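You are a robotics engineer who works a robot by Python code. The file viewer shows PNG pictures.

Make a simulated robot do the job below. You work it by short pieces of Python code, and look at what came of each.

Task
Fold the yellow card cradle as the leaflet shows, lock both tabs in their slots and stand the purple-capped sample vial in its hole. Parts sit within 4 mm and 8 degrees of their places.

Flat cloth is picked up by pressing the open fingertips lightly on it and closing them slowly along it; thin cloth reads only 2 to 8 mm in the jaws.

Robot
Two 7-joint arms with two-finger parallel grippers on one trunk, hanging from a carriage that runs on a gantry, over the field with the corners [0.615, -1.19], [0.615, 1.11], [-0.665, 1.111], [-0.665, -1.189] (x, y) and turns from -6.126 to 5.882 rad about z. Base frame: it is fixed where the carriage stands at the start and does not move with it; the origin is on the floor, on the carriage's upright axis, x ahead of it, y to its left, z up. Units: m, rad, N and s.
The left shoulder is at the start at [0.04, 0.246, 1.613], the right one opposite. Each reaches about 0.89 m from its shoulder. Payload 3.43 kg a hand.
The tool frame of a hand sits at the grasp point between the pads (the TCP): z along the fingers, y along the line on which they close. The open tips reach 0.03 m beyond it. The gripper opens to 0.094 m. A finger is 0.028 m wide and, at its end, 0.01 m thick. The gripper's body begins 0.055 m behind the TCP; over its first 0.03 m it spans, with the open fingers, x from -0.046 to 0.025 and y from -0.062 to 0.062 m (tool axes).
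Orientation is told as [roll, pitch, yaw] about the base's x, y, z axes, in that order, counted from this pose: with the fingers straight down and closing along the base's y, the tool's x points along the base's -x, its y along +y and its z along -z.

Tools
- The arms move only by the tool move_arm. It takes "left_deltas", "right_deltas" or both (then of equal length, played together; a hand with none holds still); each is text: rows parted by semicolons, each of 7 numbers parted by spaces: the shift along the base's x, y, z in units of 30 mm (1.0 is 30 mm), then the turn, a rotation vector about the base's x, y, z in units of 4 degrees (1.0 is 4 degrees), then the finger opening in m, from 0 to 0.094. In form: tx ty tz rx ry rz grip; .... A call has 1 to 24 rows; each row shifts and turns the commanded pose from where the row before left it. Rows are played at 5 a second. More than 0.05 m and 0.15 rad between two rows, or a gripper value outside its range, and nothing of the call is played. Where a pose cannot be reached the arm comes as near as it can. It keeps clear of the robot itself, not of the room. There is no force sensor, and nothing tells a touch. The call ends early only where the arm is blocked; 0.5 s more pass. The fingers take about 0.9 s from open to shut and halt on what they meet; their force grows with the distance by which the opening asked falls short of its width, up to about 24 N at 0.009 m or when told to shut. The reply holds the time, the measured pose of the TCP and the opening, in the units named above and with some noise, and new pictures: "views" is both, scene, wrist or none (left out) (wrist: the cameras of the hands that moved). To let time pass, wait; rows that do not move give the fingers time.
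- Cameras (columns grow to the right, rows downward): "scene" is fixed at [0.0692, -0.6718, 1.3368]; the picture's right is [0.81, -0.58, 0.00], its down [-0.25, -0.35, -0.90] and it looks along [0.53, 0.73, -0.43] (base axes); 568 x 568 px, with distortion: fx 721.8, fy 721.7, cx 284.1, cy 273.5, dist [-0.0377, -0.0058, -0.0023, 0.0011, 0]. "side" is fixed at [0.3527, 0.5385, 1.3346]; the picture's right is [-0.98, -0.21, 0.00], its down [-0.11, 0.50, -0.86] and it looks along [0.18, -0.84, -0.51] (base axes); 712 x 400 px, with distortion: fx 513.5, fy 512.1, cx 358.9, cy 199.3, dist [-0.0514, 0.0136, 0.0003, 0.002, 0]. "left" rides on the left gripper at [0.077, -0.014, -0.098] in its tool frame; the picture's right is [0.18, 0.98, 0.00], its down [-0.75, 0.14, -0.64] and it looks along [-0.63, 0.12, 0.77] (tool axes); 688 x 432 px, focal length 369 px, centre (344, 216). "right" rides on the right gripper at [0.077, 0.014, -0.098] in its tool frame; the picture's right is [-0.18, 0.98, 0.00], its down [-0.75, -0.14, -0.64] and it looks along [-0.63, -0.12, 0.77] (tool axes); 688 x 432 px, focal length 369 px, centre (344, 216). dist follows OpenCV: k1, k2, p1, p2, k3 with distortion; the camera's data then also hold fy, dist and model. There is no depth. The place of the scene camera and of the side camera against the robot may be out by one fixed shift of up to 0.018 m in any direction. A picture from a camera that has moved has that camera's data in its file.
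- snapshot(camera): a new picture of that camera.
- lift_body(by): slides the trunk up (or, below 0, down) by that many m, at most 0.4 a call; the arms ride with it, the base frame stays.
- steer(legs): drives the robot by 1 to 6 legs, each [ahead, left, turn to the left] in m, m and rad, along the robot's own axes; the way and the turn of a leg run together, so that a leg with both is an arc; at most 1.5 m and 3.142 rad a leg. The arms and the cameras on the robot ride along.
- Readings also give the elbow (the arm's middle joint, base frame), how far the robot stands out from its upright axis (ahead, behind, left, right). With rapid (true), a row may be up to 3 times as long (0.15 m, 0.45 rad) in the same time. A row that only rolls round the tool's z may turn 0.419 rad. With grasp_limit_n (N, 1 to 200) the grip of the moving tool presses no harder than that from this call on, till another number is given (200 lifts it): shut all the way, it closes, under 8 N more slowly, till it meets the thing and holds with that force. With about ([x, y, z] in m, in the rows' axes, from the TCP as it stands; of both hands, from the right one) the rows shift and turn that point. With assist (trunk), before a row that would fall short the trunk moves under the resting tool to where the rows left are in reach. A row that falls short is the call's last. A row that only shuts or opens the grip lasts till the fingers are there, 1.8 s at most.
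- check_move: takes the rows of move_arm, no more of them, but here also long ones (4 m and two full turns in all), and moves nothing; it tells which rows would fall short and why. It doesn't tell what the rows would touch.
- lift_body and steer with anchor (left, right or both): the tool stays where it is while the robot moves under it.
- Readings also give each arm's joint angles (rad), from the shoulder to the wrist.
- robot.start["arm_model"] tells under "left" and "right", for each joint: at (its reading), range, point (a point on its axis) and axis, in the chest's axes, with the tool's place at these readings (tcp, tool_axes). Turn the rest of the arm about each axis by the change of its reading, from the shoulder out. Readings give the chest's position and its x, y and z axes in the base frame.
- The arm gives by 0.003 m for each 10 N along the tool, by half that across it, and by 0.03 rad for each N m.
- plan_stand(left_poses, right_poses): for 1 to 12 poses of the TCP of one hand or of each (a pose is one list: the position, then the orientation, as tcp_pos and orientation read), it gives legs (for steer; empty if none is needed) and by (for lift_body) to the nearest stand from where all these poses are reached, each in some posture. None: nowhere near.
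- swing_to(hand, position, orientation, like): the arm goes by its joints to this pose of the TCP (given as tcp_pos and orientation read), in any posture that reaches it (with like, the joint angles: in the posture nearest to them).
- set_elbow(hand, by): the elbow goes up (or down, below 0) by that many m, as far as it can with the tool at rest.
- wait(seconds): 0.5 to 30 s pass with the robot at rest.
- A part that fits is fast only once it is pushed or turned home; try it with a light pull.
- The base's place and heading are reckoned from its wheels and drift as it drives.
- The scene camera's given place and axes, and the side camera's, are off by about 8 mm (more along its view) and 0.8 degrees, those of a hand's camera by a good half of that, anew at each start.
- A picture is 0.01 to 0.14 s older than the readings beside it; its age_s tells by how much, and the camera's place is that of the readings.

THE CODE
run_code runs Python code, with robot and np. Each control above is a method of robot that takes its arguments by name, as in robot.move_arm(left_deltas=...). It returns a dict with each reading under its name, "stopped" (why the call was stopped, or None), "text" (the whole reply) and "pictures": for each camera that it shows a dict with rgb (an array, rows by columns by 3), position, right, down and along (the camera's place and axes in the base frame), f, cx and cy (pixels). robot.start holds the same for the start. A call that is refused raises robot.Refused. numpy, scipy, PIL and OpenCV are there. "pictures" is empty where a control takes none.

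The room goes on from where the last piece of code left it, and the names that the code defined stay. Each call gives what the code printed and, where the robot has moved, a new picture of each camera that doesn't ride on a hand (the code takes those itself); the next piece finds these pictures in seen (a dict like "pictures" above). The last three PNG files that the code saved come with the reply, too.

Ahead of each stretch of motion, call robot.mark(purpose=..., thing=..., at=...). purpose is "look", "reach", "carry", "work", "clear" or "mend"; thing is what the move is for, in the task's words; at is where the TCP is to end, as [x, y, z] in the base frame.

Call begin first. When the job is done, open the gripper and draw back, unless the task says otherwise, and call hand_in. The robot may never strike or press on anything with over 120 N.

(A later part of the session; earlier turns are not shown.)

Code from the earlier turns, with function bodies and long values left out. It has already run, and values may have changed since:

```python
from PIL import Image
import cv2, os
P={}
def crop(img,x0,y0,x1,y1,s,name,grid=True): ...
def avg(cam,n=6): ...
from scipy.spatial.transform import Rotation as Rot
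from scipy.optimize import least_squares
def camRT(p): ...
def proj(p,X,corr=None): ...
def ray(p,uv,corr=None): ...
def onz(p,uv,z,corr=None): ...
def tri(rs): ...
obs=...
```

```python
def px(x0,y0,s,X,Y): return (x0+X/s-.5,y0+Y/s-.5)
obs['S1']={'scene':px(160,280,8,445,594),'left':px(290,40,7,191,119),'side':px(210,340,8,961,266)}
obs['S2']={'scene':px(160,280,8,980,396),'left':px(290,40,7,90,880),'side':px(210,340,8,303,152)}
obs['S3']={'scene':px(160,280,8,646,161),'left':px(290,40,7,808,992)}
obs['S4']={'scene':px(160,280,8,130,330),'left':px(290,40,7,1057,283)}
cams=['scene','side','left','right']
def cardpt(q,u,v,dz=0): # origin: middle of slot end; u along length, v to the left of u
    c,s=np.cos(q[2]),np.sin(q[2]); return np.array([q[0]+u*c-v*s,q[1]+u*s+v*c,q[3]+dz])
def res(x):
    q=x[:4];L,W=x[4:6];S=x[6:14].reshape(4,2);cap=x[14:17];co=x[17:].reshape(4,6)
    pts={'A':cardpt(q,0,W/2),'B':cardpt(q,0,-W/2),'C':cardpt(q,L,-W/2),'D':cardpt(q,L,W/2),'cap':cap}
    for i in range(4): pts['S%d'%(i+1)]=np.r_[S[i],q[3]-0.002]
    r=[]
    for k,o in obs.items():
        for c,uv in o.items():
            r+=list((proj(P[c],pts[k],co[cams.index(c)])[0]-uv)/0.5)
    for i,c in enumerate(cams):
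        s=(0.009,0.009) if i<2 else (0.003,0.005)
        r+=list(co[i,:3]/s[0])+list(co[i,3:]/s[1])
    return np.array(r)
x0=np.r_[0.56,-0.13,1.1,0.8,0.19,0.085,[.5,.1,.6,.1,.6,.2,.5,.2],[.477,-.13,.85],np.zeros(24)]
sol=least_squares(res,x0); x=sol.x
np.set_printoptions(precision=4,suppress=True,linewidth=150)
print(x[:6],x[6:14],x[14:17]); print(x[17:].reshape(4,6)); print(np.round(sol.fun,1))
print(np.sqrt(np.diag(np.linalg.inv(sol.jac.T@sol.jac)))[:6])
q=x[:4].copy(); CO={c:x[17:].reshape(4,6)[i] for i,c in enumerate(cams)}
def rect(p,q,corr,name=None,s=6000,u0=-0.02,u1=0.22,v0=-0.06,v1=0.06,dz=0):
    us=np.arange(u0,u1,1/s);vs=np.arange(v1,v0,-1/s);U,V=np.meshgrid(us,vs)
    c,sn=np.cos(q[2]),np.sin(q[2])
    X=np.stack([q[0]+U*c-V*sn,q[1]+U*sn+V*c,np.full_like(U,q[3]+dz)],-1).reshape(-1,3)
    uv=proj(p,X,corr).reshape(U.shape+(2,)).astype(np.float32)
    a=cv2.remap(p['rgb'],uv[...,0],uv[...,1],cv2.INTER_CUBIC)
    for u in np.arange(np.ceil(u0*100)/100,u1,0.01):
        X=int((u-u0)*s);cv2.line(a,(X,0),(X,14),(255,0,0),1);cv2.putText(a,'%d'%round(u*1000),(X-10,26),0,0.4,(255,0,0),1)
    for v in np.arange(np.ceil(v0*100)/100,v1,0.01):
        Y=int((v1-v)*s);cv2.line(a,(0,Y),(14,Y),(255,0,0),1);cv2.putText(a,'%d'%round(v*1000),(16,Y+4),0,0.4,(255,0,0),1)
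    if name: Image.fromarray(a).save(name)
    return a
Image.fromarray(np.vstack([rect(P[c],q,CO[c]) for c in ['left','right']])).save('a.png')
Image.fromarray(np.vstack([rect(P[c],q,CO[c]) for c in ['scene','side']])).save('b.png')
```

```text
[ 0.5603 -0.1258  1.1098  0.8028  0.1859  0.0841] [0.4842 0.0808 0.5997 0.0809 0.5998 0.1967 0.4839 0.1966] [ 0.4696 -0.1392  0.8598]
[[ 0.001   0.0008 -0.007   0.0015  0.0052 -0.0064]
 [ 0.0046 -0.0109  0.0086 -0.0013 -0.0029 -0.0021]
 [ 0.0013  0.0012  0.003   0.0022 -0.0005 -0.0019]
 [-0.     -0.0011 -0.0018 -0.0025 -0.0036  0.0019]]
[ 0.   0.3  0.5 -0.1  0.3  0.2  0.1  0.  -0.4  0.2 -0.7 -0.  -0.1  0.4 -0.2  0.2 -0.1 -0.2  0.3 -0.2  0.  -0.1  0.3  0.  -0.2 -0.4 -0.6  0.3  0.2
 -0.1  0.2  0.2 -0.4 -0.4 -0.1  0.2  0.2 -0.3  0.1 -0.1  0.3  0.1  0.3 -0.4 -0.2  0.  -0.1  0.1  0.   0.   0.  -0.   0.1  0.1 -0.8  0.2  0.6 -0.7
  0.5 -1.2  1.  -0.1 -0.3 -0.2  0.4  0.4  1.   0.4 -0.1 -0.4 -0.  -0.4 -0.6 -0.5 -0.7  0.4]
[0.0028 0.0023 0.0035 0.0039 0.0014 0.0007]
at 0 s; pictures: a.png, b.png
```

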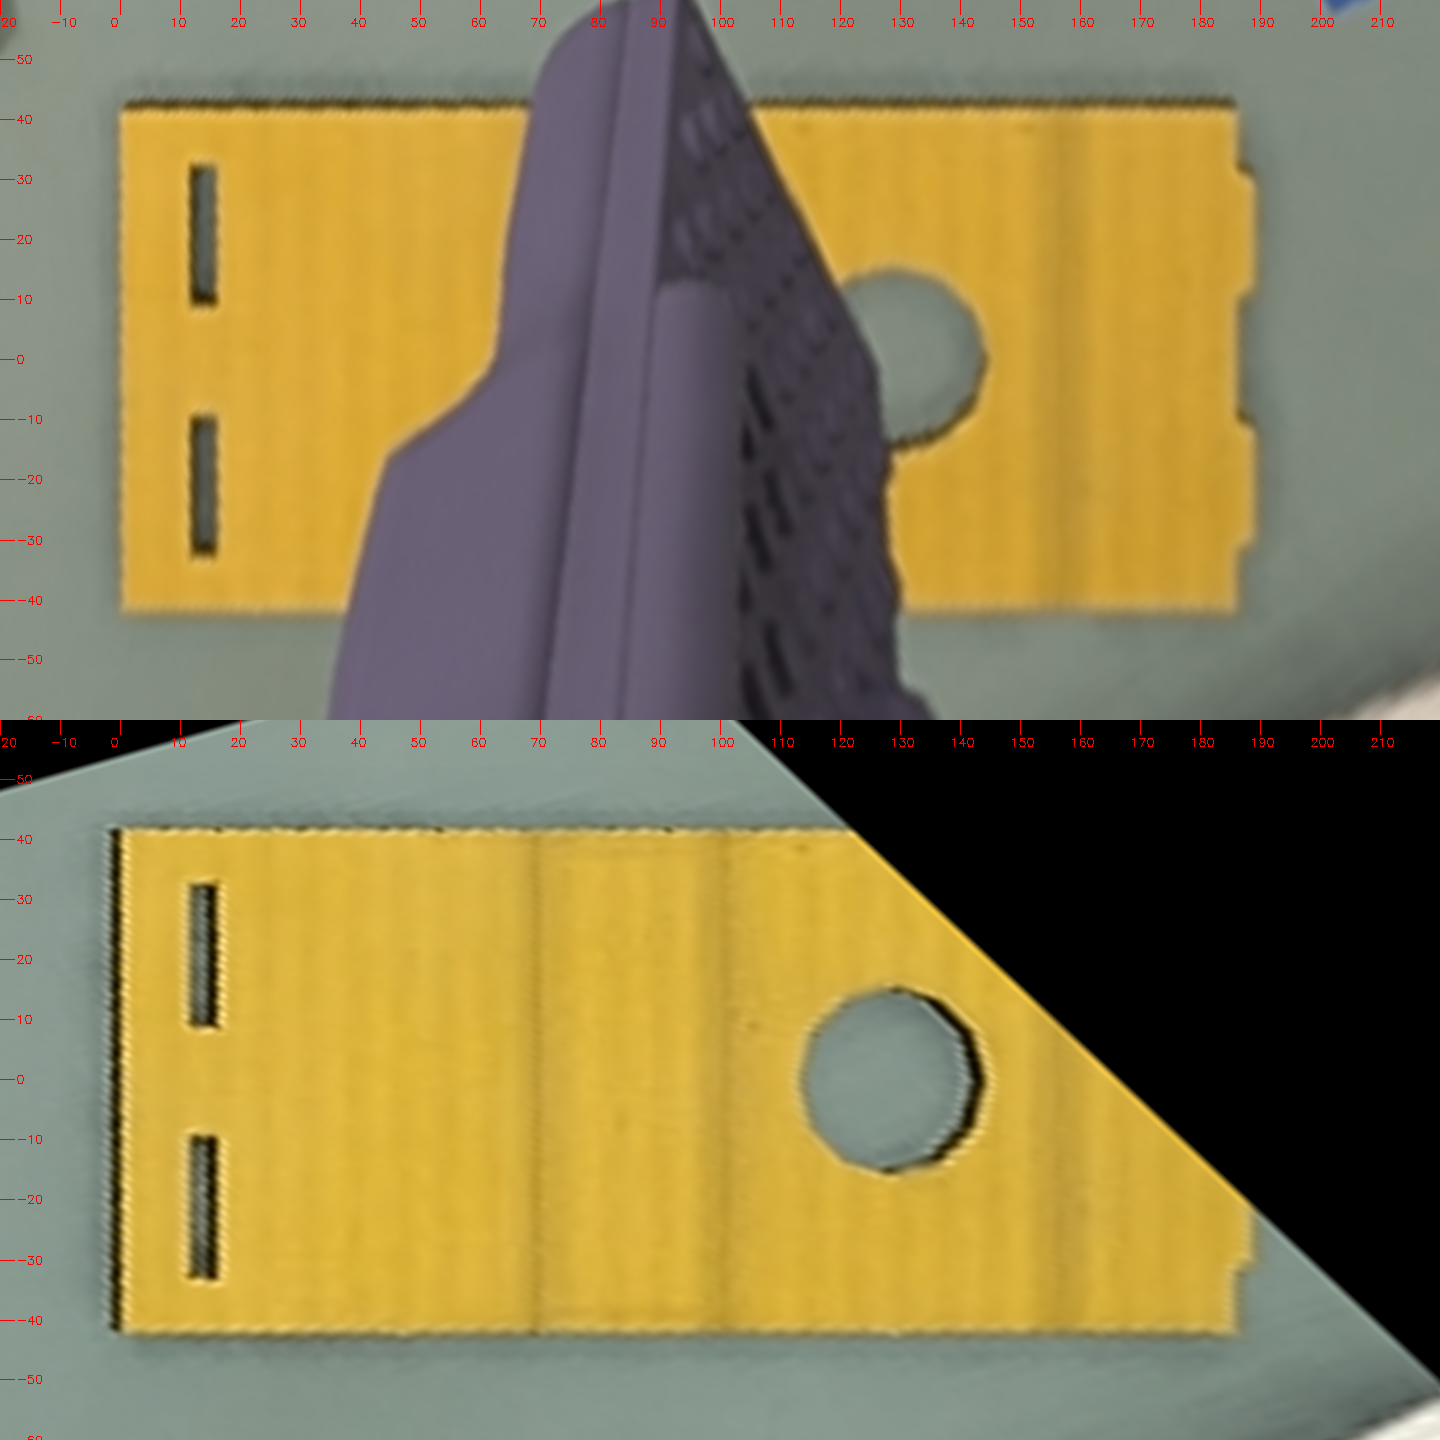

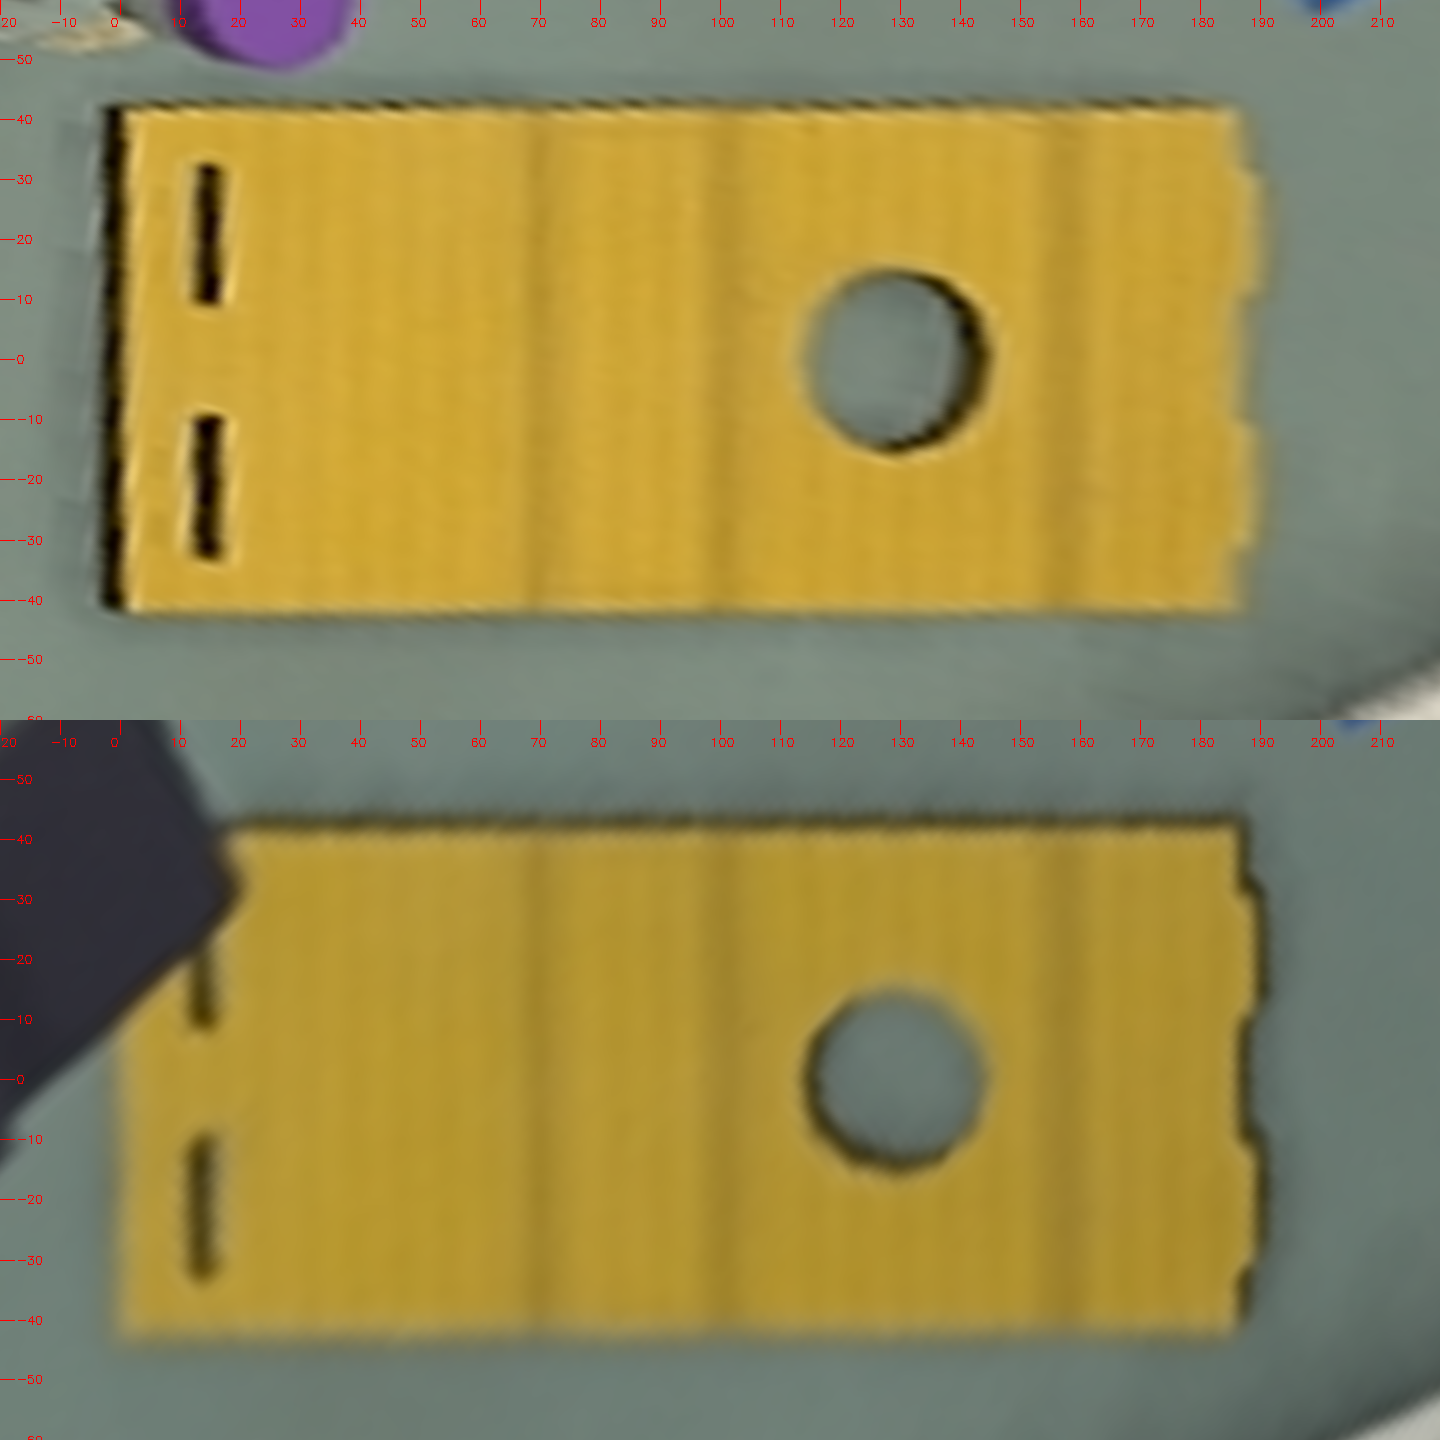

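```python
for k,o in {'leafBL':{'scene':(316.5,294.5),'side':(157.5,373.5),'left':(335,241.5)},'leafBR':{'scene':(533,425.5),'side':(269,209),'right':(420.5,186.5)}}.items():
    print(k,*tri([ray(P[c],uv,CO[c]) for c,uv in o.items()]))
for uv in [(338,565),(53,270)]: print('table',onz(P['scene'],uv,0.8005,CO['scene']))
for uv in [(428,226),(402,399),(269,209)]: print('table s',onz(P['side'],uv,0.8005,CO['side']))
t,d=ray(P['side'],(178,78),CO['side']); 
for y in [-0.25,-0.28,-0.3]: print('leaf top R',t+d*(y-t[1])/d[1])
crop(P['side']['rgb'],260,0,500,300,4,'a.png')
crop(P['scene']['rgb'],340,0,568,320,4,'b.png')
crop(P['scene']['rgb'],100,70,260,240,7,'c.png')
```

```text
leafBL [0.7048 0.134  0.8036] [np.float64(0.7), np.float64(0.3), np.float64(0.7)]
leafBR [ 0.7047 -0.2861  0.8041] [np.float64(0.8), np.float64(0.8), np.float64(0.7)]
table [ 0.3864 -0.3092  0.8005]
table [0.3946 0.4861 0.8005]
table s [ 0.3906 -0.2967  0.8005]
table s [0.3855 0.1023 0.8005]
table s [ 0.7078 -0.2928  0.8005]
leaf top R [ 0.8324 -0.25    1.0755]
leaf top R [ 0.8511 -0.28    1.0652]
leaf top R [ 0.8635 -0.3     1.0584]
at 0 s; pictures: a.png, b.png, c.png
```

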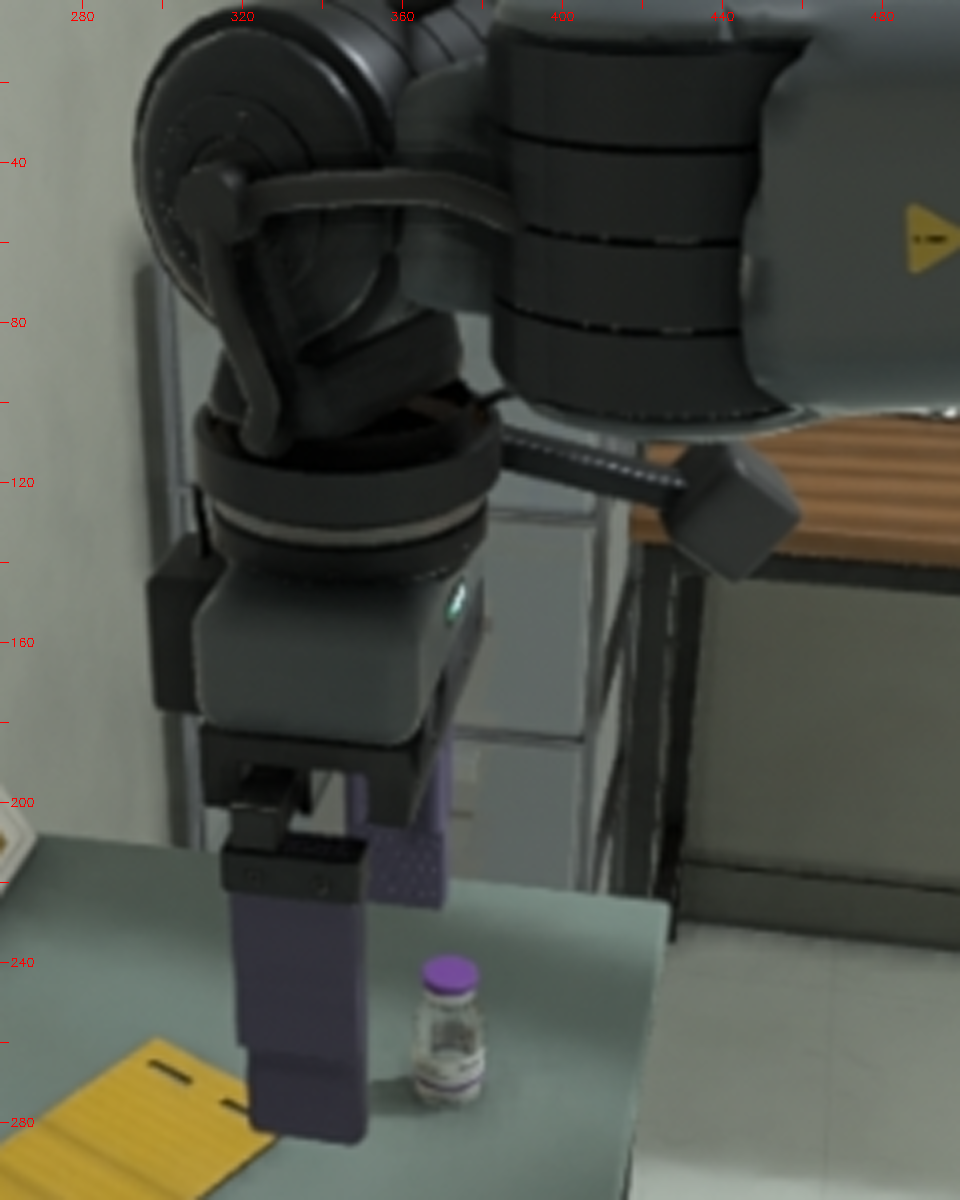

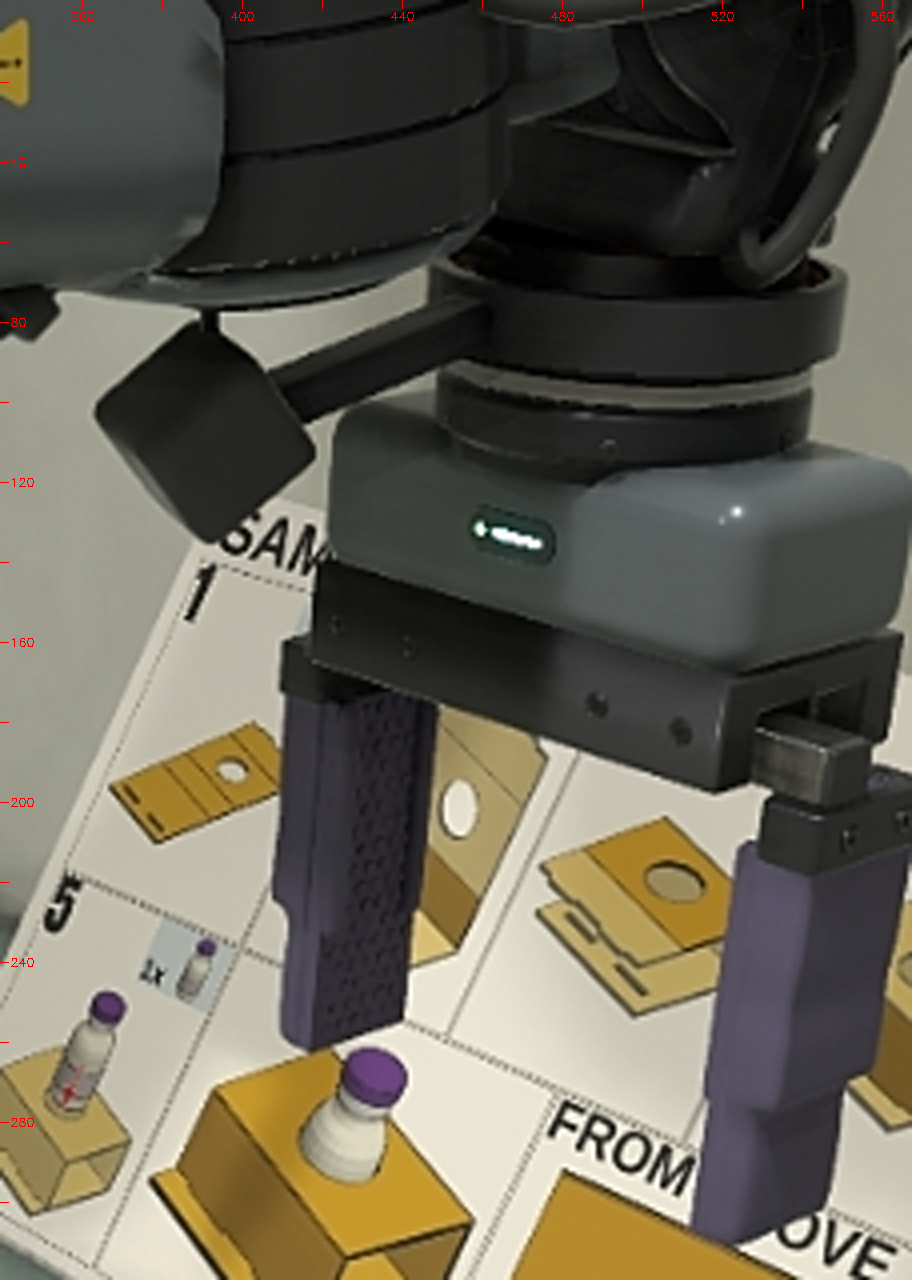

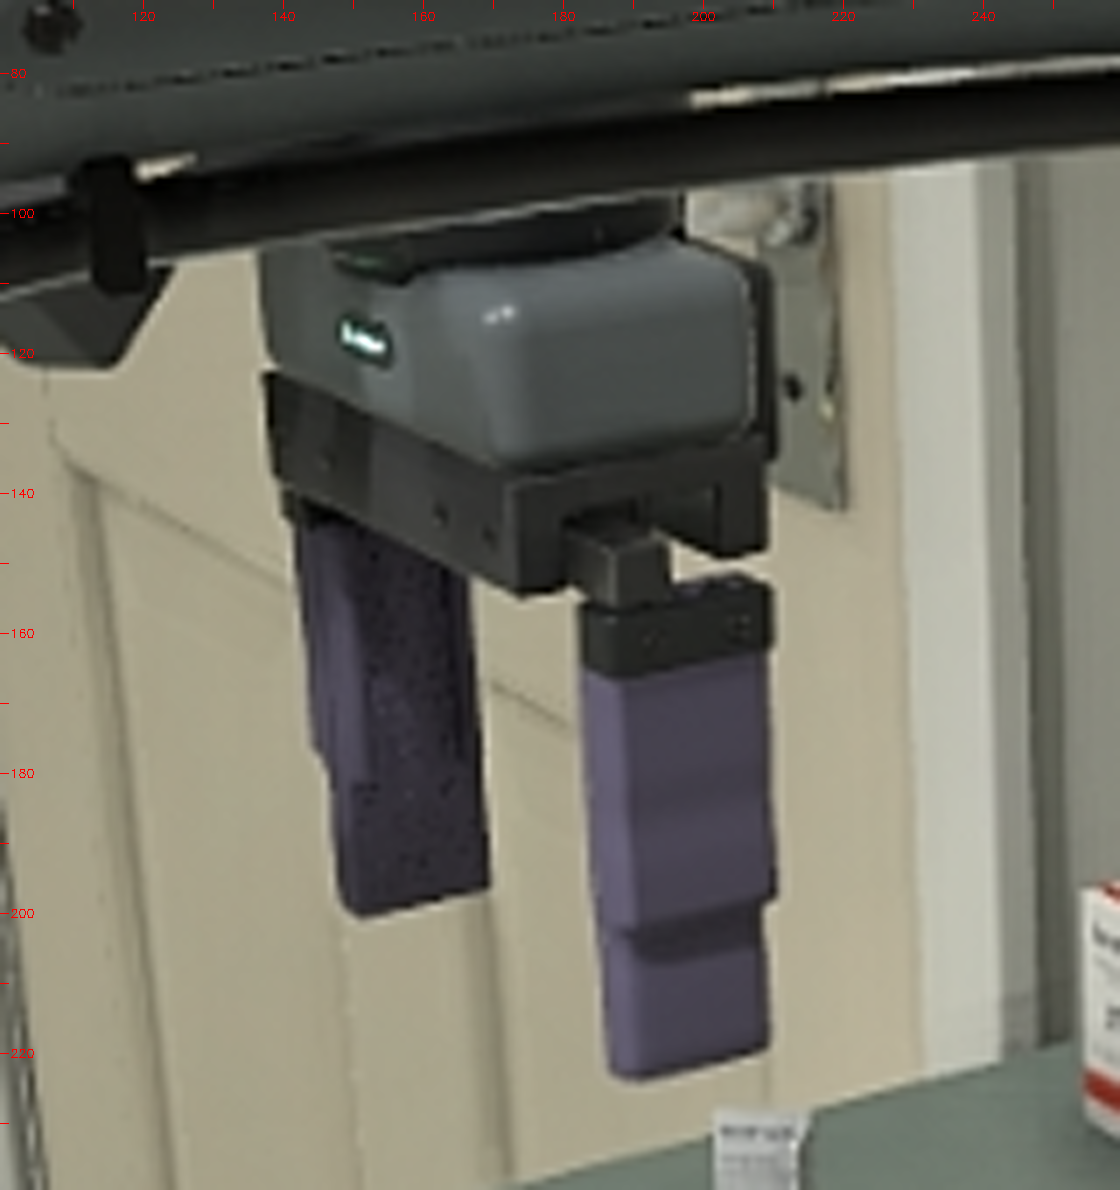

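```python
R0=np.diag([-1.,1,-1])
def ori2R(o): return Rot.from_euler('xyz',o).as_matrix()@R0
def R2ori(R): return Rot.from_matrix(R@R0.T).as_euler('xyz')
def box(x0,x1,y0,y1,z0,z1): return np.array([[x,y,z] for x in(x0,x1) for y in(y0,y1) for z in(z0,z1)])
EDG=[(0,1),(2,3),(4,5),(6,7),(0,2),(1,3),(4,6),(5,7),(0,4),(1,5),(2,6),(3,7)]
def gboxes(g,hand):
    B=[]
    for s in(1,-1):
        B.append(box(-.014,.014,s*g/2,s*(g/2+.010),.005,.03))
        B.append(box(-.015,.015,s*g/2,s*(g/2+.016),-.055,.005))
    B.append(box(-.025,.025,-.05,.05,-.105,-.055))
    B.append(box(-.046,-.025,-.025,.025,-.10,-.06))
    B.append(box(-.036,.036,-.036,.036,-.14,-.105))
    sy=-1 if hand=='left' else 1
    B.append(box(.07,.104,sy*.002,sy*.03,-.125,-.09))
    return B
def overlay(p,corr,boxes,x0,y0,x1,y1,s,name=None,col=(0,255,0)):
    a=cv2.resize(p['rgb'][y0:y1,x0:x1],None,fx=s,fy=s,interpolation=cv2.INTER_CUBIC).copy()
    for b in boxes:
        uv=(proj(p,b,corr)-[x0,y0]+.5)*s
        for i,j in EDG: cv2.line(a,tuple(np.round(uv[i]).astype(int)),tuple(np.round(uv[j]).astype(int)),col,1,cv2.LINE_AA)
    if name: Image.fromarray(a).save(name)
    return a
def wb(r,hand):
    R=ori2R(r[hand+'_orientation']); t=np.array(r[hand+'_tcp_pos'])
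    return [b@R.T+t for b in gboxes(r[hand+'_grip_width'],hand)]
r0=robot.start
overlay(P['side'],CO['side'],wb(r0,'left')+wb(r0,'right'),260,80,500,300,5,'a.png')
overlay(P['scene'],CO['scene'],wb(r0,'right'),340,50,568,320,5,'b.png')
overlay(P['scene'],CO['scene'],wb(r0,'left'),100,70,260,240,7,'c.png');
```

```text
at 0 s; pictures: a.png, b.png, c.png
```

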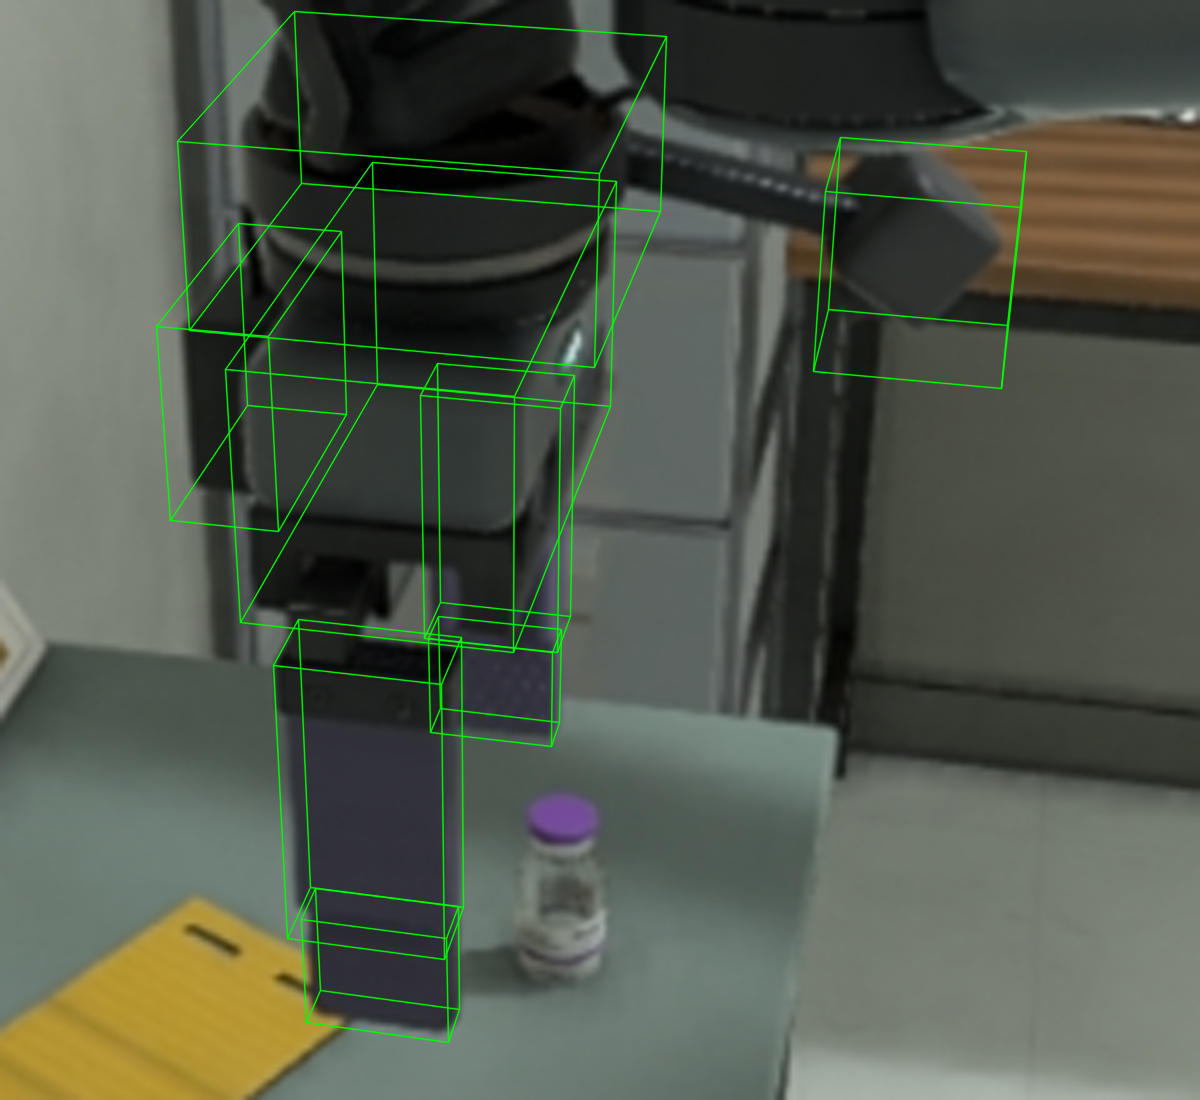

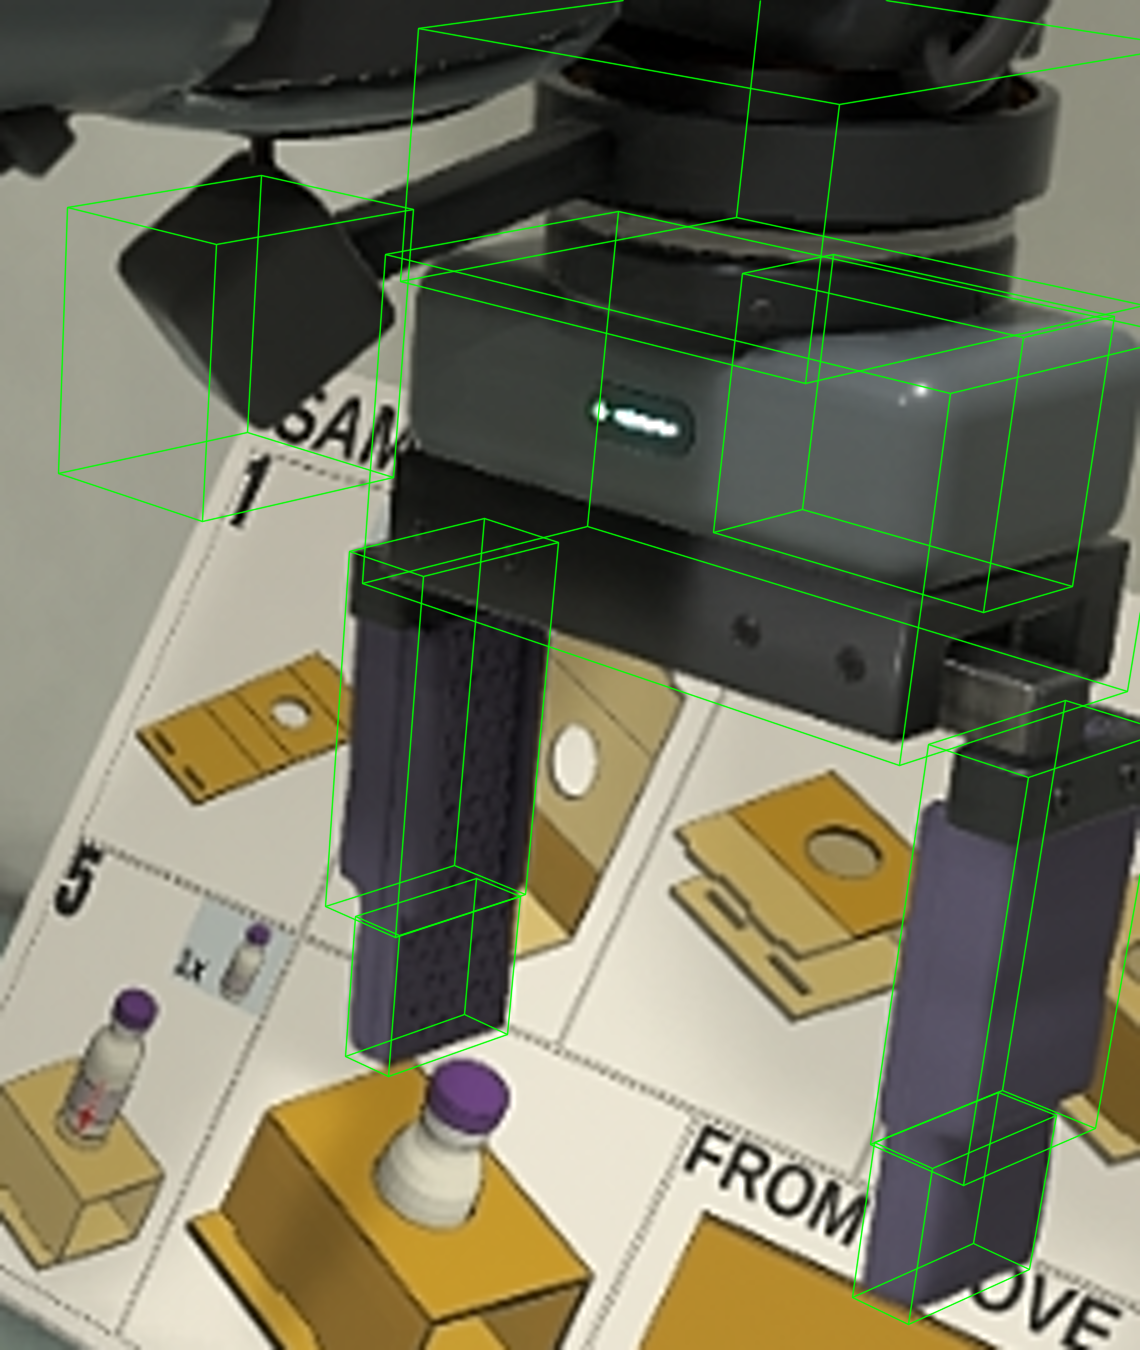

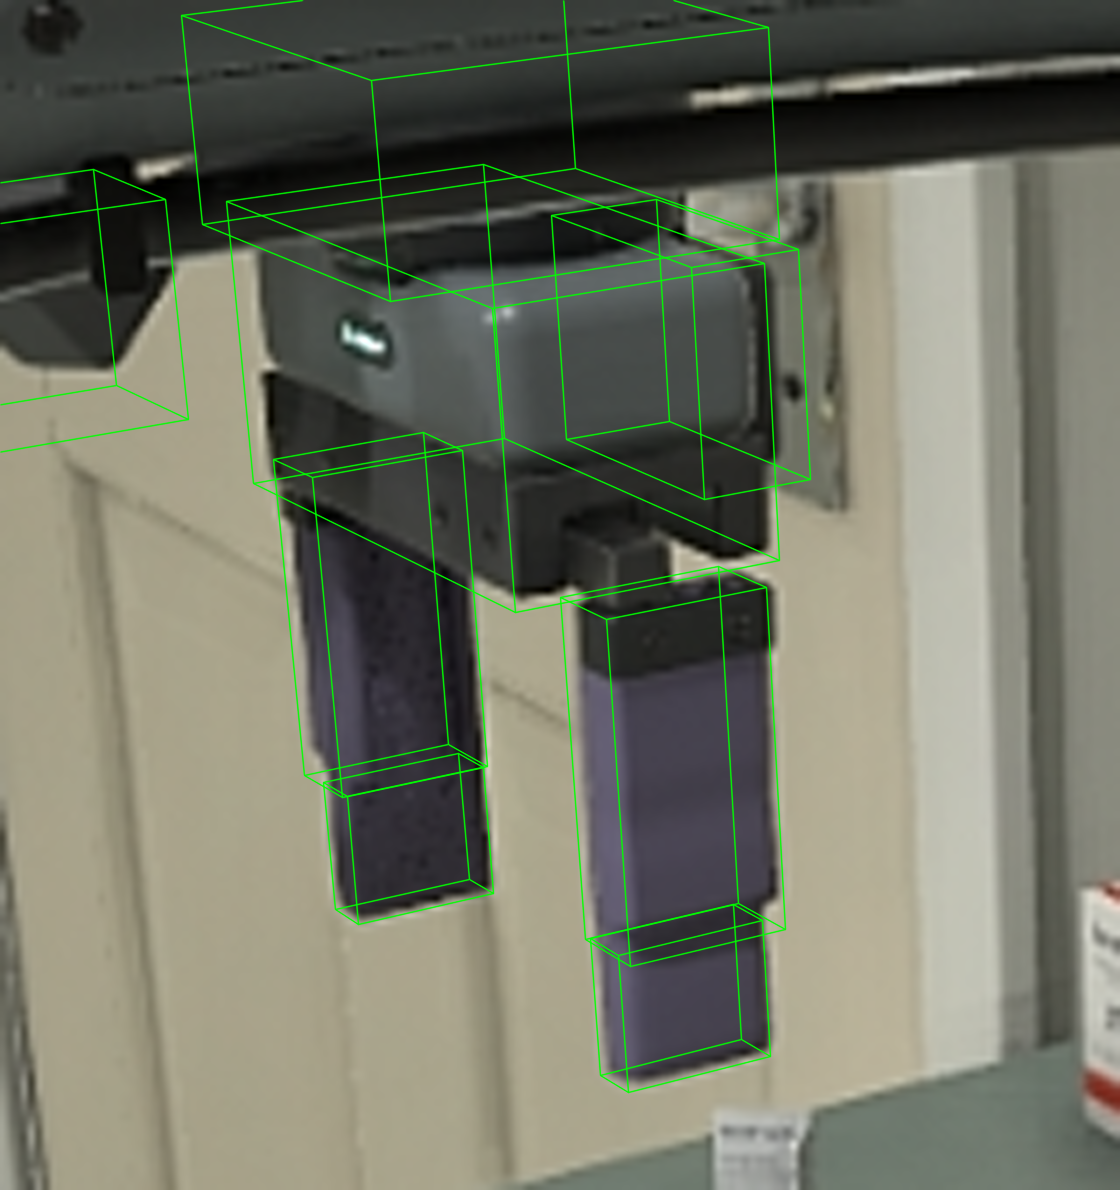

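```python
AM=robot.start['arm_model']
def rv(ax,a):
    K=np.array([[0,-ax[2],ax[1]],[ax[2],0,-ax[0]],[-ax[1],ax[0],0]]); return np.eye(3)+np.sin(a)*K+(1-np.cos(a))*K@K
AX={h:np.array(AM[h]['axis'])/np.linalg.norm(AM[h]['axis'],axis=1)[:,None] for h in AM}
PT={h:np.array(AM[h]['point']) for h in AM}
def fk(h,j,base=(0,0,0,1.6134)):
    m=AM[h]; R=rv([0,0,1],base[2]); t=np.array([base[0],base[1],base[3]],float); pts=[];axs=[]
    for i in range(7):
        a=AX[h][i];p=PT[h][i]
        pts.append(R@p+t);axs.append(R@a)
        Ri=rv(a,j[i]-m['at'][i]); t=t+R@(p-Ri@p); R=R@Ri
    return R@np.array(m['tcp'])+t, R@R0, np.array(pts), np.array(axs)
def ik(h,pos,R,j0,base=(0,0,0,1.6134),it=60,marg=0.03):
    j=np.array(j0,float); rg=np.array(AM[h]['range'])
    for k in range(it):
        p,Rc,pts,axs=fk(h,j,base)
        e=np.r_[pos-p,0.25*Rot.from_matrix(R@Rc.T).as_rotvec()]
        if np.linalg.norm(e)<2e-4: return j,True
        J=np.vstack([np.cross(axs,p-pts).T,0.25*axs.T])
        d=J.T@np.linalg.solve(J@J.T+1e-4*np.eye(6),e)
        lim=((j<=rg[:,0]+marg+1e-9)&(d<0))|((j>=rg[:,1]-marg-1e-9)&(d>0))
        if lim.any():
            J[:,lim]=0; d=J.T@np.linalg.solve(J@J.T+1e-4*np.eye(6),e)
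        d*=min(1,0.4/(np.abs(d).max()+1e-9)); j=np.clip(j+d,rg[:,0]+marg,rg[:,1]-marg)
    return j,False
def frame(q):
    c,s=np.cos(q[2]),np.sin(q[2]); return np.array([c,s,0]),np.array([-s,c,0]),np.array([0,0,1.]),np.array([q[0],q[1],q[3]])
def toolR(th,roll,az=0):
    # th: lean toward -u (deg); roll: 0 camera on +u side, 180 on -u side, 90: camera toward -v, -90 toward +v ; az: turn about the vertical
    U,V,W,O=frame(q); t=np.radians(th)
    z=np.sin(t)*U-np.cos(t)*W; xx=np.cos(t)*U+np.sin(t)*W; R=np.stack([xx,np.cross(z,xx),z],1)
    return rv([0,0,1],np.radians(az))@R@rv([0,0,1],np.radians(roll))
def tippose(u,v,w,th,roll,az=0):
    U,V,W,O=frame(q); R=toolR(th,roll,az); return O+(u*U+v*V+w*W)/1000-0.03*R[:,2],R
rng=np.random.default_rng(0)
def sols(h,pos,R,base=(0,0,0,1.6134),n=25):
    rg=np.array(AM[h]['range']); out=[]
    for k in range(n):
        j,ok=ik(h,pos,R,rng.uniform(rg[:,0],rg[:,1])*0.6+0.4*np.array(AM[h]['at']),base)
        if ok: out.append(j)
    return out
import time;t0=time.time()
Lp=[(172,0,0,0),(142,0,72,45),(130,0,50,-60),(40,0,60,-60),(60,0,60,-65),(40,0,22,25),(40,0,10,45)]
for base in [(0,0,0,1.6134),(0,0,0,1.45),(0,0,0,1.3)]:
  for roll in (0,180):
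    print(base,roll,[len(sols('left',*tippose(*p,roll),base,n=10)) for p in Lp])
  for roll in (0,90,-90):
    print('  R',roll,[len(sols('right',*tippose(*p,roll),base,n=10)) for p in [(35,0,10,55),(-15,0,45,55)]])
print(time.time()-t0)
```

```text
(0, 0, 0, 1.6134) 0 [0, 0, 0, 0, 0, 0, 0]
(0, 0, 0, 1.6134) 180 [0, 0, 0, 0, 0, 0, 0]
  R 0 [0, 0]
  R 90 [0, 0]
  R -90 [0, 0]
(0, 0, 0, 1.45) 0 [0, 0, 0, 0, 0, 0, 0]
(0, 0, 0, 1.45) 180 [0, 0, 0, 0, 0, 0, 0]
  R 0 [9, 9]
  R 90 [10, 10]
  R -90 [10, 8]
(0, 0, 0, 1.3) 0 [3, 0, 0, 0, 0, 0, 0]
(0, 0, 0, 1.3) 180 [8, 0, 0, 0, 0, 0, 0]
  R 0 [10, 5]
  R 90 [9, 8]
  R -90 [10, 5]
12.427414894104004
at 0 s; pictures: none, as the robot has not moved
```

```python
def rvb(ax,a):
    K=np.array([[0,-ax[2],ax[1]],[ax[2],0,-ax[0]],[-ax[1],ax[0],0]]); return np.eye(3)+np.sin(a)[:,None,None]*K+(1-np.cos(a))[:,None,None]*(K@K)
def fkb(h,J,B):
    m=AM[h];n=len(J);R=rvb([0,0,1],B[:,2]);t=B[:,[0,1,3]].copy();pts=np.zeros((n,7,3));axs=np.zeros((n,7,3))
    for i in range(7):
        a=AX[h][i];p=PT[h][i]
        pts[:,i]=R@p+t;axs[:,i]=R@a
        R=R@rvb(a,J[:,i]-m['at'][i]); t=pts[:,i]-R@p
    return R@np.array(m['tcp'])+t,R@R0,pts,axs
def ikb(h,pos,R,J0,B,it=25,null=0.15):
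    J=J0.copy();rg=np.array(AM[h]['range']);mid=rg.mean(1);half=(rg[:,1]-rg[:,0])/2
    for k in range(it+1):
        p,Rc,pts,axs=fkb(h,J,B)
        e=np.c_[pos-p,0.25*Rot.from_matrix(R@Rc.transpose(0,2,1)).as_rotvec()]
        if k==it:break
        Jc=np.concatenate([np.cross(axs,p[:,None]-pts),0.25*axs],2).transpose(0,2,1)
        Pi=Jc.transpose(0,2,1)@np.linalg.inv(Jc@Jc.transpose(0,2,1)+2e-4*np.eye(6))
        g=-null*((J-mid)/half)**5*(k<it-4)*3
        d=(Pi@(e-(Jc@g[...,None])[...,0])[...,None])[...,0]+g
        d*=np.minimum(1,0.4/(np.abs(d).max(1)+1e-9))[:,None];J=np.clip(J+d,rg[:,0],rg[:,1])
    marg=np.minimum(J-rg[:,0],rg[:,1]-J).min(1)
    Jc=np.concatenate([np.cross(axs,p[:,None]-pts),0.25*axs],2)
    sv=np.linalg.svd(Jc,compute_uv=False)[:,-1]
    return J,np.linalg.norm(e,axis=1)<1.5e-3,marg,pts,sv
def interp(keys,n=3):
    out=[keys[0]]
    for a,b in zip(keys[:-1],keys[1:]):
        m=max(1,int(abs(a[3]-b[3])/20)+1)
        for k in range(1,m+1): out.append(tuple(np.array(a)+(np.array(b)-np.array(a))*k/m))
    return out
G=np.array([[x_,y_,np.radians(hd),z_] for x_ in(0.1,0.2,0.3,0.4,0.5) for y_ in(-0.2,-0.1,0,0.1,0.2,0.3) for hd in(-60,-40,-25,-10,10) for z_ in(1.3,1.4,1.5,1.6)])
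def run(h,keys,roll,B,j7s=(0,),az=0):
    best=np.full(len(B),-1.);bsv=np.zeros(len(B))
    for j7 in j7s:
      for j2,j3 in ((0.3,0.0),(0.9,0.8)):
        J=np.tile(np.array(AM[h]['at']),(len(B),1));J[:,6]=j7;J[:,1]=j2;J[:,2]=j3*(-1 if h=='left' else 1);J[:,5]=-1.0
        mm=np.full(len(B),9.);ss=mm.copy()
        for i,k in enumerate(interp(keys)):
            J,ok,marg,pts,sv=ikb(h,*tippose(*k,roll,az),J,B,it=25 if i==0 else 10)
            mm=np.minimum(mm,np.where(ok,marg,-1));ss=np.minimum(ss,sv)
        b=mm>best;best[b]=mm[b];bsv[b]=ss[b]
    return best,bsv
t0=time.time()
LK=[(172,0,0,0),(150,0,65,40),(130,0,50,-55),(40,0,60,-60),(60,0,55,-65),(40,0,20,25),(45,0,8,45)]
RK=[(25,0,10,50),(-15,0,45,55),(20,0,20,55)]
L0=run('left',LK,0,G,(0,-1.5));L180=run('left',LK,180,G,(2,-2))
Rm=run('right',RK,-90,G,(0,));Rp=run('right',RK,90,G,(2,-2))
print(time.time()-t0)
for nm,L in(('L0',L0),('L180',L180)):
    sc=np.minimum(L[0],np.maximum(Rm[0],Rp[0]))
    print(nm)
    for i in np.argsort(-sc)[:14]: print(G[i,[0,1,3]],round(np.degrees(G[i,2])),'L %.2f %.3f  R-90 %.2f %.3f R90 %.2f'%(L[0][i],L[1][i],Rm[0][i],Rm[1][i],Rp[0][i]))
```

```text
9.102742195129395
L0
[ 0.4 -0.2  1.6] -10 L 0.34 0.026  R-90 0.26 0.048 R90 0.40
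[ 0.5 -0.2  1.6] -60 L 0.34 0.032  R-90 0.17 0.008 R90 0.37
[ 0.5 -0.2  1.6] -40 L 0.31 0.052  R-90 0.27 0.036 R90 0.45
[ 0.4 -0.2  1.6] -25 L 0.43 0.039  R-90 0.18 0.016 R90 0.31
[ 0.5 -0.2  1.6] -25 L 0.27 0.044  R-90 0.30 0.049 R90 0.47
[ 0.5 -0.2  1.6] -10 L 0.24 0.038  R-90 0.30 0.057 R90 0.46
[ 0.3 -0.2  1.5] -10 L 0.23 0.048  R-90 0.42 0.109 R90 0.55
[ 0.5 -0.2  1.6] 10 L 0.23 0.017  R-90 0.29 0.060 R90 0.40
[ 0.3 -0.2  1.5] -25 L 0.22 0.047  R-90 0.34 0.096 R90 0.44
[ 0.4 -0.2  1.5] -60 L 0.22 0.031  R-90 0.31 0.089 R90 0.42
[ 0.3 -0.2  1.5] -40 L 0.22 0.048  R-90 0.22 0.076 R90 0.31
[ 0.2 -0.2  1.5] -25 L 0.29 0.030  R-90 0.13 0.044 R90 0.20
[ 0.5 -0.2  1.5] -60 L 0.19 0.043  R-90 0.44 0.108 R90 0.67
[ 0.4 -0.2  1.5] -10 L 0.18 0.047  R-90 0.50 0.118 R90 0.64
L180
[ 0.5 -0.2  1.6] -60 L 0.22 0.024  R-90 0.17 0.008 R90 0.37
[ 0.5 -0.2  1.6] -40 L 0.22 0.028  R-90 0.27 0.036 R90 0.45
[ 0.4 -0.2  1.6] -10 L 0.19 0.033  R-90 0.26 0.048 R90 0.40
[ 0.4 -0.2  1.6] -25 L 0.17 0.037  R-90 0.18 0.016 R90 0.31
[ 0.4 -0.2  1.5] -60 L 0.17 0.031  R-90 0.31 0.089 R90 0.42
[ 0.5 -0.2  1.6] 10 L 0.17 0.027  R-90 0.29 0.060 R90 0.40
[ 0.3 -0.1  1.5] -60 L 0.13 0.040  R-90 0.06 0.024 R90 0.15
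[ 0.4 -0.2  1.5] -25 L 0.12 0.031  R-90 0.46 0.113 R90 0.60
[ 0.5 -0.2  1.6] -25 L 0.12 0.034  R-90 0.30 0.049 R90 0.47
[ 0.4 -0.2  1.6] -40 L 0.24 0.028  R-90 -1.00 0.000 R90 0.12
[ 0.4 -0.2  1.5] -40 L 0.08 0.028  R-90 0.40 0.104 R90 0.53
[ 0.2 -0.2  1.5] -10 L 0.07 0.055  R-90 0.31 0.084 R90 0.43
[ 0.5 -0.2  1.6] -10 L 0.07 0.021  R-90 0.30 0.057 R90 0.46
[ 0.4 -0.1  1.6] -40 L 0.06 0.012  R-90 0.12 0.013 R90 0.39
at 0 s; pictures: none, as the robot has not moved
```

```python
G=np.array([[x_,y_,np.radians(hd),z_] for x_ in(0.15,0.25,0.3,0.35,0.4,0.45) for y_ in(-0.45,-0.4,-0.35,-0.3,-0.25,-0.2) for hd in(-45,-30,-15,0,15) for z_ in(1.4,1.45,1.5,1.55,1.6)])
L0=run('left',LK,0,G,(0,-1.5));L180=run('left',LK,180,G,(2,-2))
Rm=run('right',RK,-90,G,(0,));Rp=run('right',RK,90,G,(2,-2))
for nm,L in(('L0',L0),('L180',L180)):
    sc=np.minimum(L[0],np.maximum(Rm[0],Rp[0]))
    print(nm)
    for i in np.argsort(-sc)[:25]: print(G[i,[0,1,3]],round(np.degrees(G[i,2])),'L %.2f %.3f  R-90 %.2f %.3f R90 %.2f'%(L[0][i],L[1][i],Rm[0][i],Rm[1][i],Rp[0][i]))
```

```text
L0
[ 0.3  -0.2   1.55] -15 L 0.40 0.028  R-90 0.29 0.072 R90 0.41
[ 0.45 -0.2   1.6 ] -30 L 0.39 0.061  R-90 0.24 0.033 R90 0.39
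[ 0.4 -0.2  1.6] -15 L 0.38 0.027  R-90 0.24 0.041 R90 0.37
[ 0.35 -0.2   1.55] -15 L 0.37 0.044  R-90 0.35 0.085 R90 0.48
[ 0.35 -0.25  1.55] -15 L 0.39 0.035  R-90 0.27 0.077 R90 0.37
[ 0.4  -0.25  1.55] -15 L 0.35 0.049  R-90 0.32 0.086 R90 0.43
[ 0.45 -0.25  1.55] -45 L 0.35 0.046  R-90 0.30 0.075 R90 0.42
[ 0.35 -0.2   1.55] -30 L 0.35 0.051  R-90 0.26 0.067 R90 0.38
[ 0.4  -0.25  1.55] -30 L 0.35 0.048  R-90 0.27 0.074 R90 0.37
[ 0.25 -0.25  1.5 ] -15 L 0.33 0.031  R-90 0.27 0.086 R90 0.34
[ 0.45 -0.3   1.55] -15 L 0.37 0.047  R-90 0.26 0.079 R90 0.33
[ 0.45 -0.25  1.55] -15 L 0.33 0.046  R-90 0.36 0.091 R90 0.47
[ 0.4  -0.2   1.55] -15 L 0.33 0.055  R-90 0.39 0.093 R90 0.54
[ 0.45 -0.25  1.55] -30 L 0.33 0.045  R-90 0.33 0.084 R90 0.45
[ 0.4  -0.2   1.55] -45 L 0.33 0.045  R-90 0.27 0.065 R90 0.39
[ 0.4  -0.2   1.55] -30 L 0.32 0.049  R-90 0.34 0.081 R90 0.48
[ 0.45 -0.2   1.55] -45 L 0.32 0.047  R-90 0.35 0.079 R90 0.51
[ 0.45 -0.35  1.5 ] -45 L 0.32 0.045  R-90 0.28 0.094 R90 0.33
[ 0.45 -0.3   1.55] -30 L 0.37 0.047  R-90 0.24 0.072 R90 0.32
[ 0.45 -0.2   1.6 ] -15 L 0.32 0.036  R-90 0.28 0.052 R90 0.43
[ 0.4  -0.3   1.55] 0 L 0.32 0.029  R-90 0.26 0.081 R90 0.33
[ 0.25 -0.2   1.55] -15 L 0.35 0.028  R-90 0.20 0.046 R90 0.31
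[ 0.45 -0.2   1.55] 0 L 0.31 0.054  R-90 0.43 0.100 R90 0.59
[ 0.45 -0.3   1.55] 0 L 0.31 0.033  R-90 0.27 0.082 R90 0.34
[ 0.45 -0.3   1.55] -45 L 0.40 0.051  R-90 0.22 0.064 R90 0.30
L180
[ 0.45 -0.2   1.6 ] -45 L 0.26 0.026  R-90 -1.00 0.000 R90 0.30
[ 0.4  -0.3   1.55] 15 L 0.23 0.026  R-90 0.30 0.086 R90 0.37
[ 0.3  -0.25  1.55] 0 L 0.22 0.021  R-90 0.31 0.083 R90 0.41
[ 0.4  -0.25  1.6 ] 0 L 0.22 0.015  R-90 0.20 0.041 R90 0.28
[ 0.35 -0.2   1.6 ] -15 L 0.22 0.026  R-90 0.20 0.017 R90 0.28
[ 0.25 -0.2   1.55] -15 L 0.21 0.029  R-90 0.20 0.046 R90 0.31
[ 0.45 -0.25  1.6 ] -30 L 0.21 0.020  R-90 0.14 0.011 R90 0.21
[ 0.35 -0.3   1.55] 0 L 0.19 0.030  R-90 0.24 0.076 R90 0.31
[ 0.4 -0.2  1.6] -30 L 0.19 0.034  R-90 -1.00 0.000 R90 0.26
[ 0.3  -0.2   1.55] 0 L 0.19 0.026  R-90 0.37 0.090 R90 0.52
[ 0.4  -0.2   1.55] -45 L 0.18 0.046  R-90 0.27 0.065 R90 0.39
[ 0.4 -0.2  1.6] 0 L 0.18 0.024  R-90 0.29 0.060 R90 0.43
[ 0.45 -0.2   1.6 ] -30 L 0.18 0.040  R-90 0.24 0.033 R90 0.39
[ 0.4  -0.25  1.55] 15 L 0.17 0.032  R-90 0.38 0.097 R90 0.49
[ 0.15 -0.2   1.5 ] -15 L 0.17 0.018  R-90 0.13 0.030 R90 0.22
[ 0.35 -0.25  1.55] 15 L 0.17 0.005  R-90 0.38 0.098 R90 0.50
[ 0.35 -0.2   1.55] 15 L 0.16 0.019  R-90 0.43 0.103 R90 0.59
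[ 0.45 -0.2   1.55] -45 L 0.16 0.045  R-90 0.35 0.079 R90 0.51
[ 0.45 -0.35  1.55] 15 L 0.16 0.030  R-90 0.14 0.059 R90 0.18
[ 0.4  -0.25  1.55] -45 L 0.16 0.043  R-90 0.20 0.058 R90 0.29
[ 0.4  -0.25  1.6 ] -15 L 0.16 0.031  R-90 0.14 0.013 R90 0.17
[ 0.3  -0.2   1.55] -15 L 0.15 0.041  R-90 0.29 0.072 R90 0.41
[ 0.4  -0.35  1.55] 15 L 0.15 0.003  R-90 0.17 0.065 R90 0.22
[ 0.45 -0.25  1.6 ] 0 L 0.15 0.031  R-90 0.21 0.046 R90 0.29
[ 0.4  -0.3   1.55] -45 L 0.15 0.030  R-90 0.09 0.037 R90 0.15
at 0 s; pictures: none, as the robot has not moved
```

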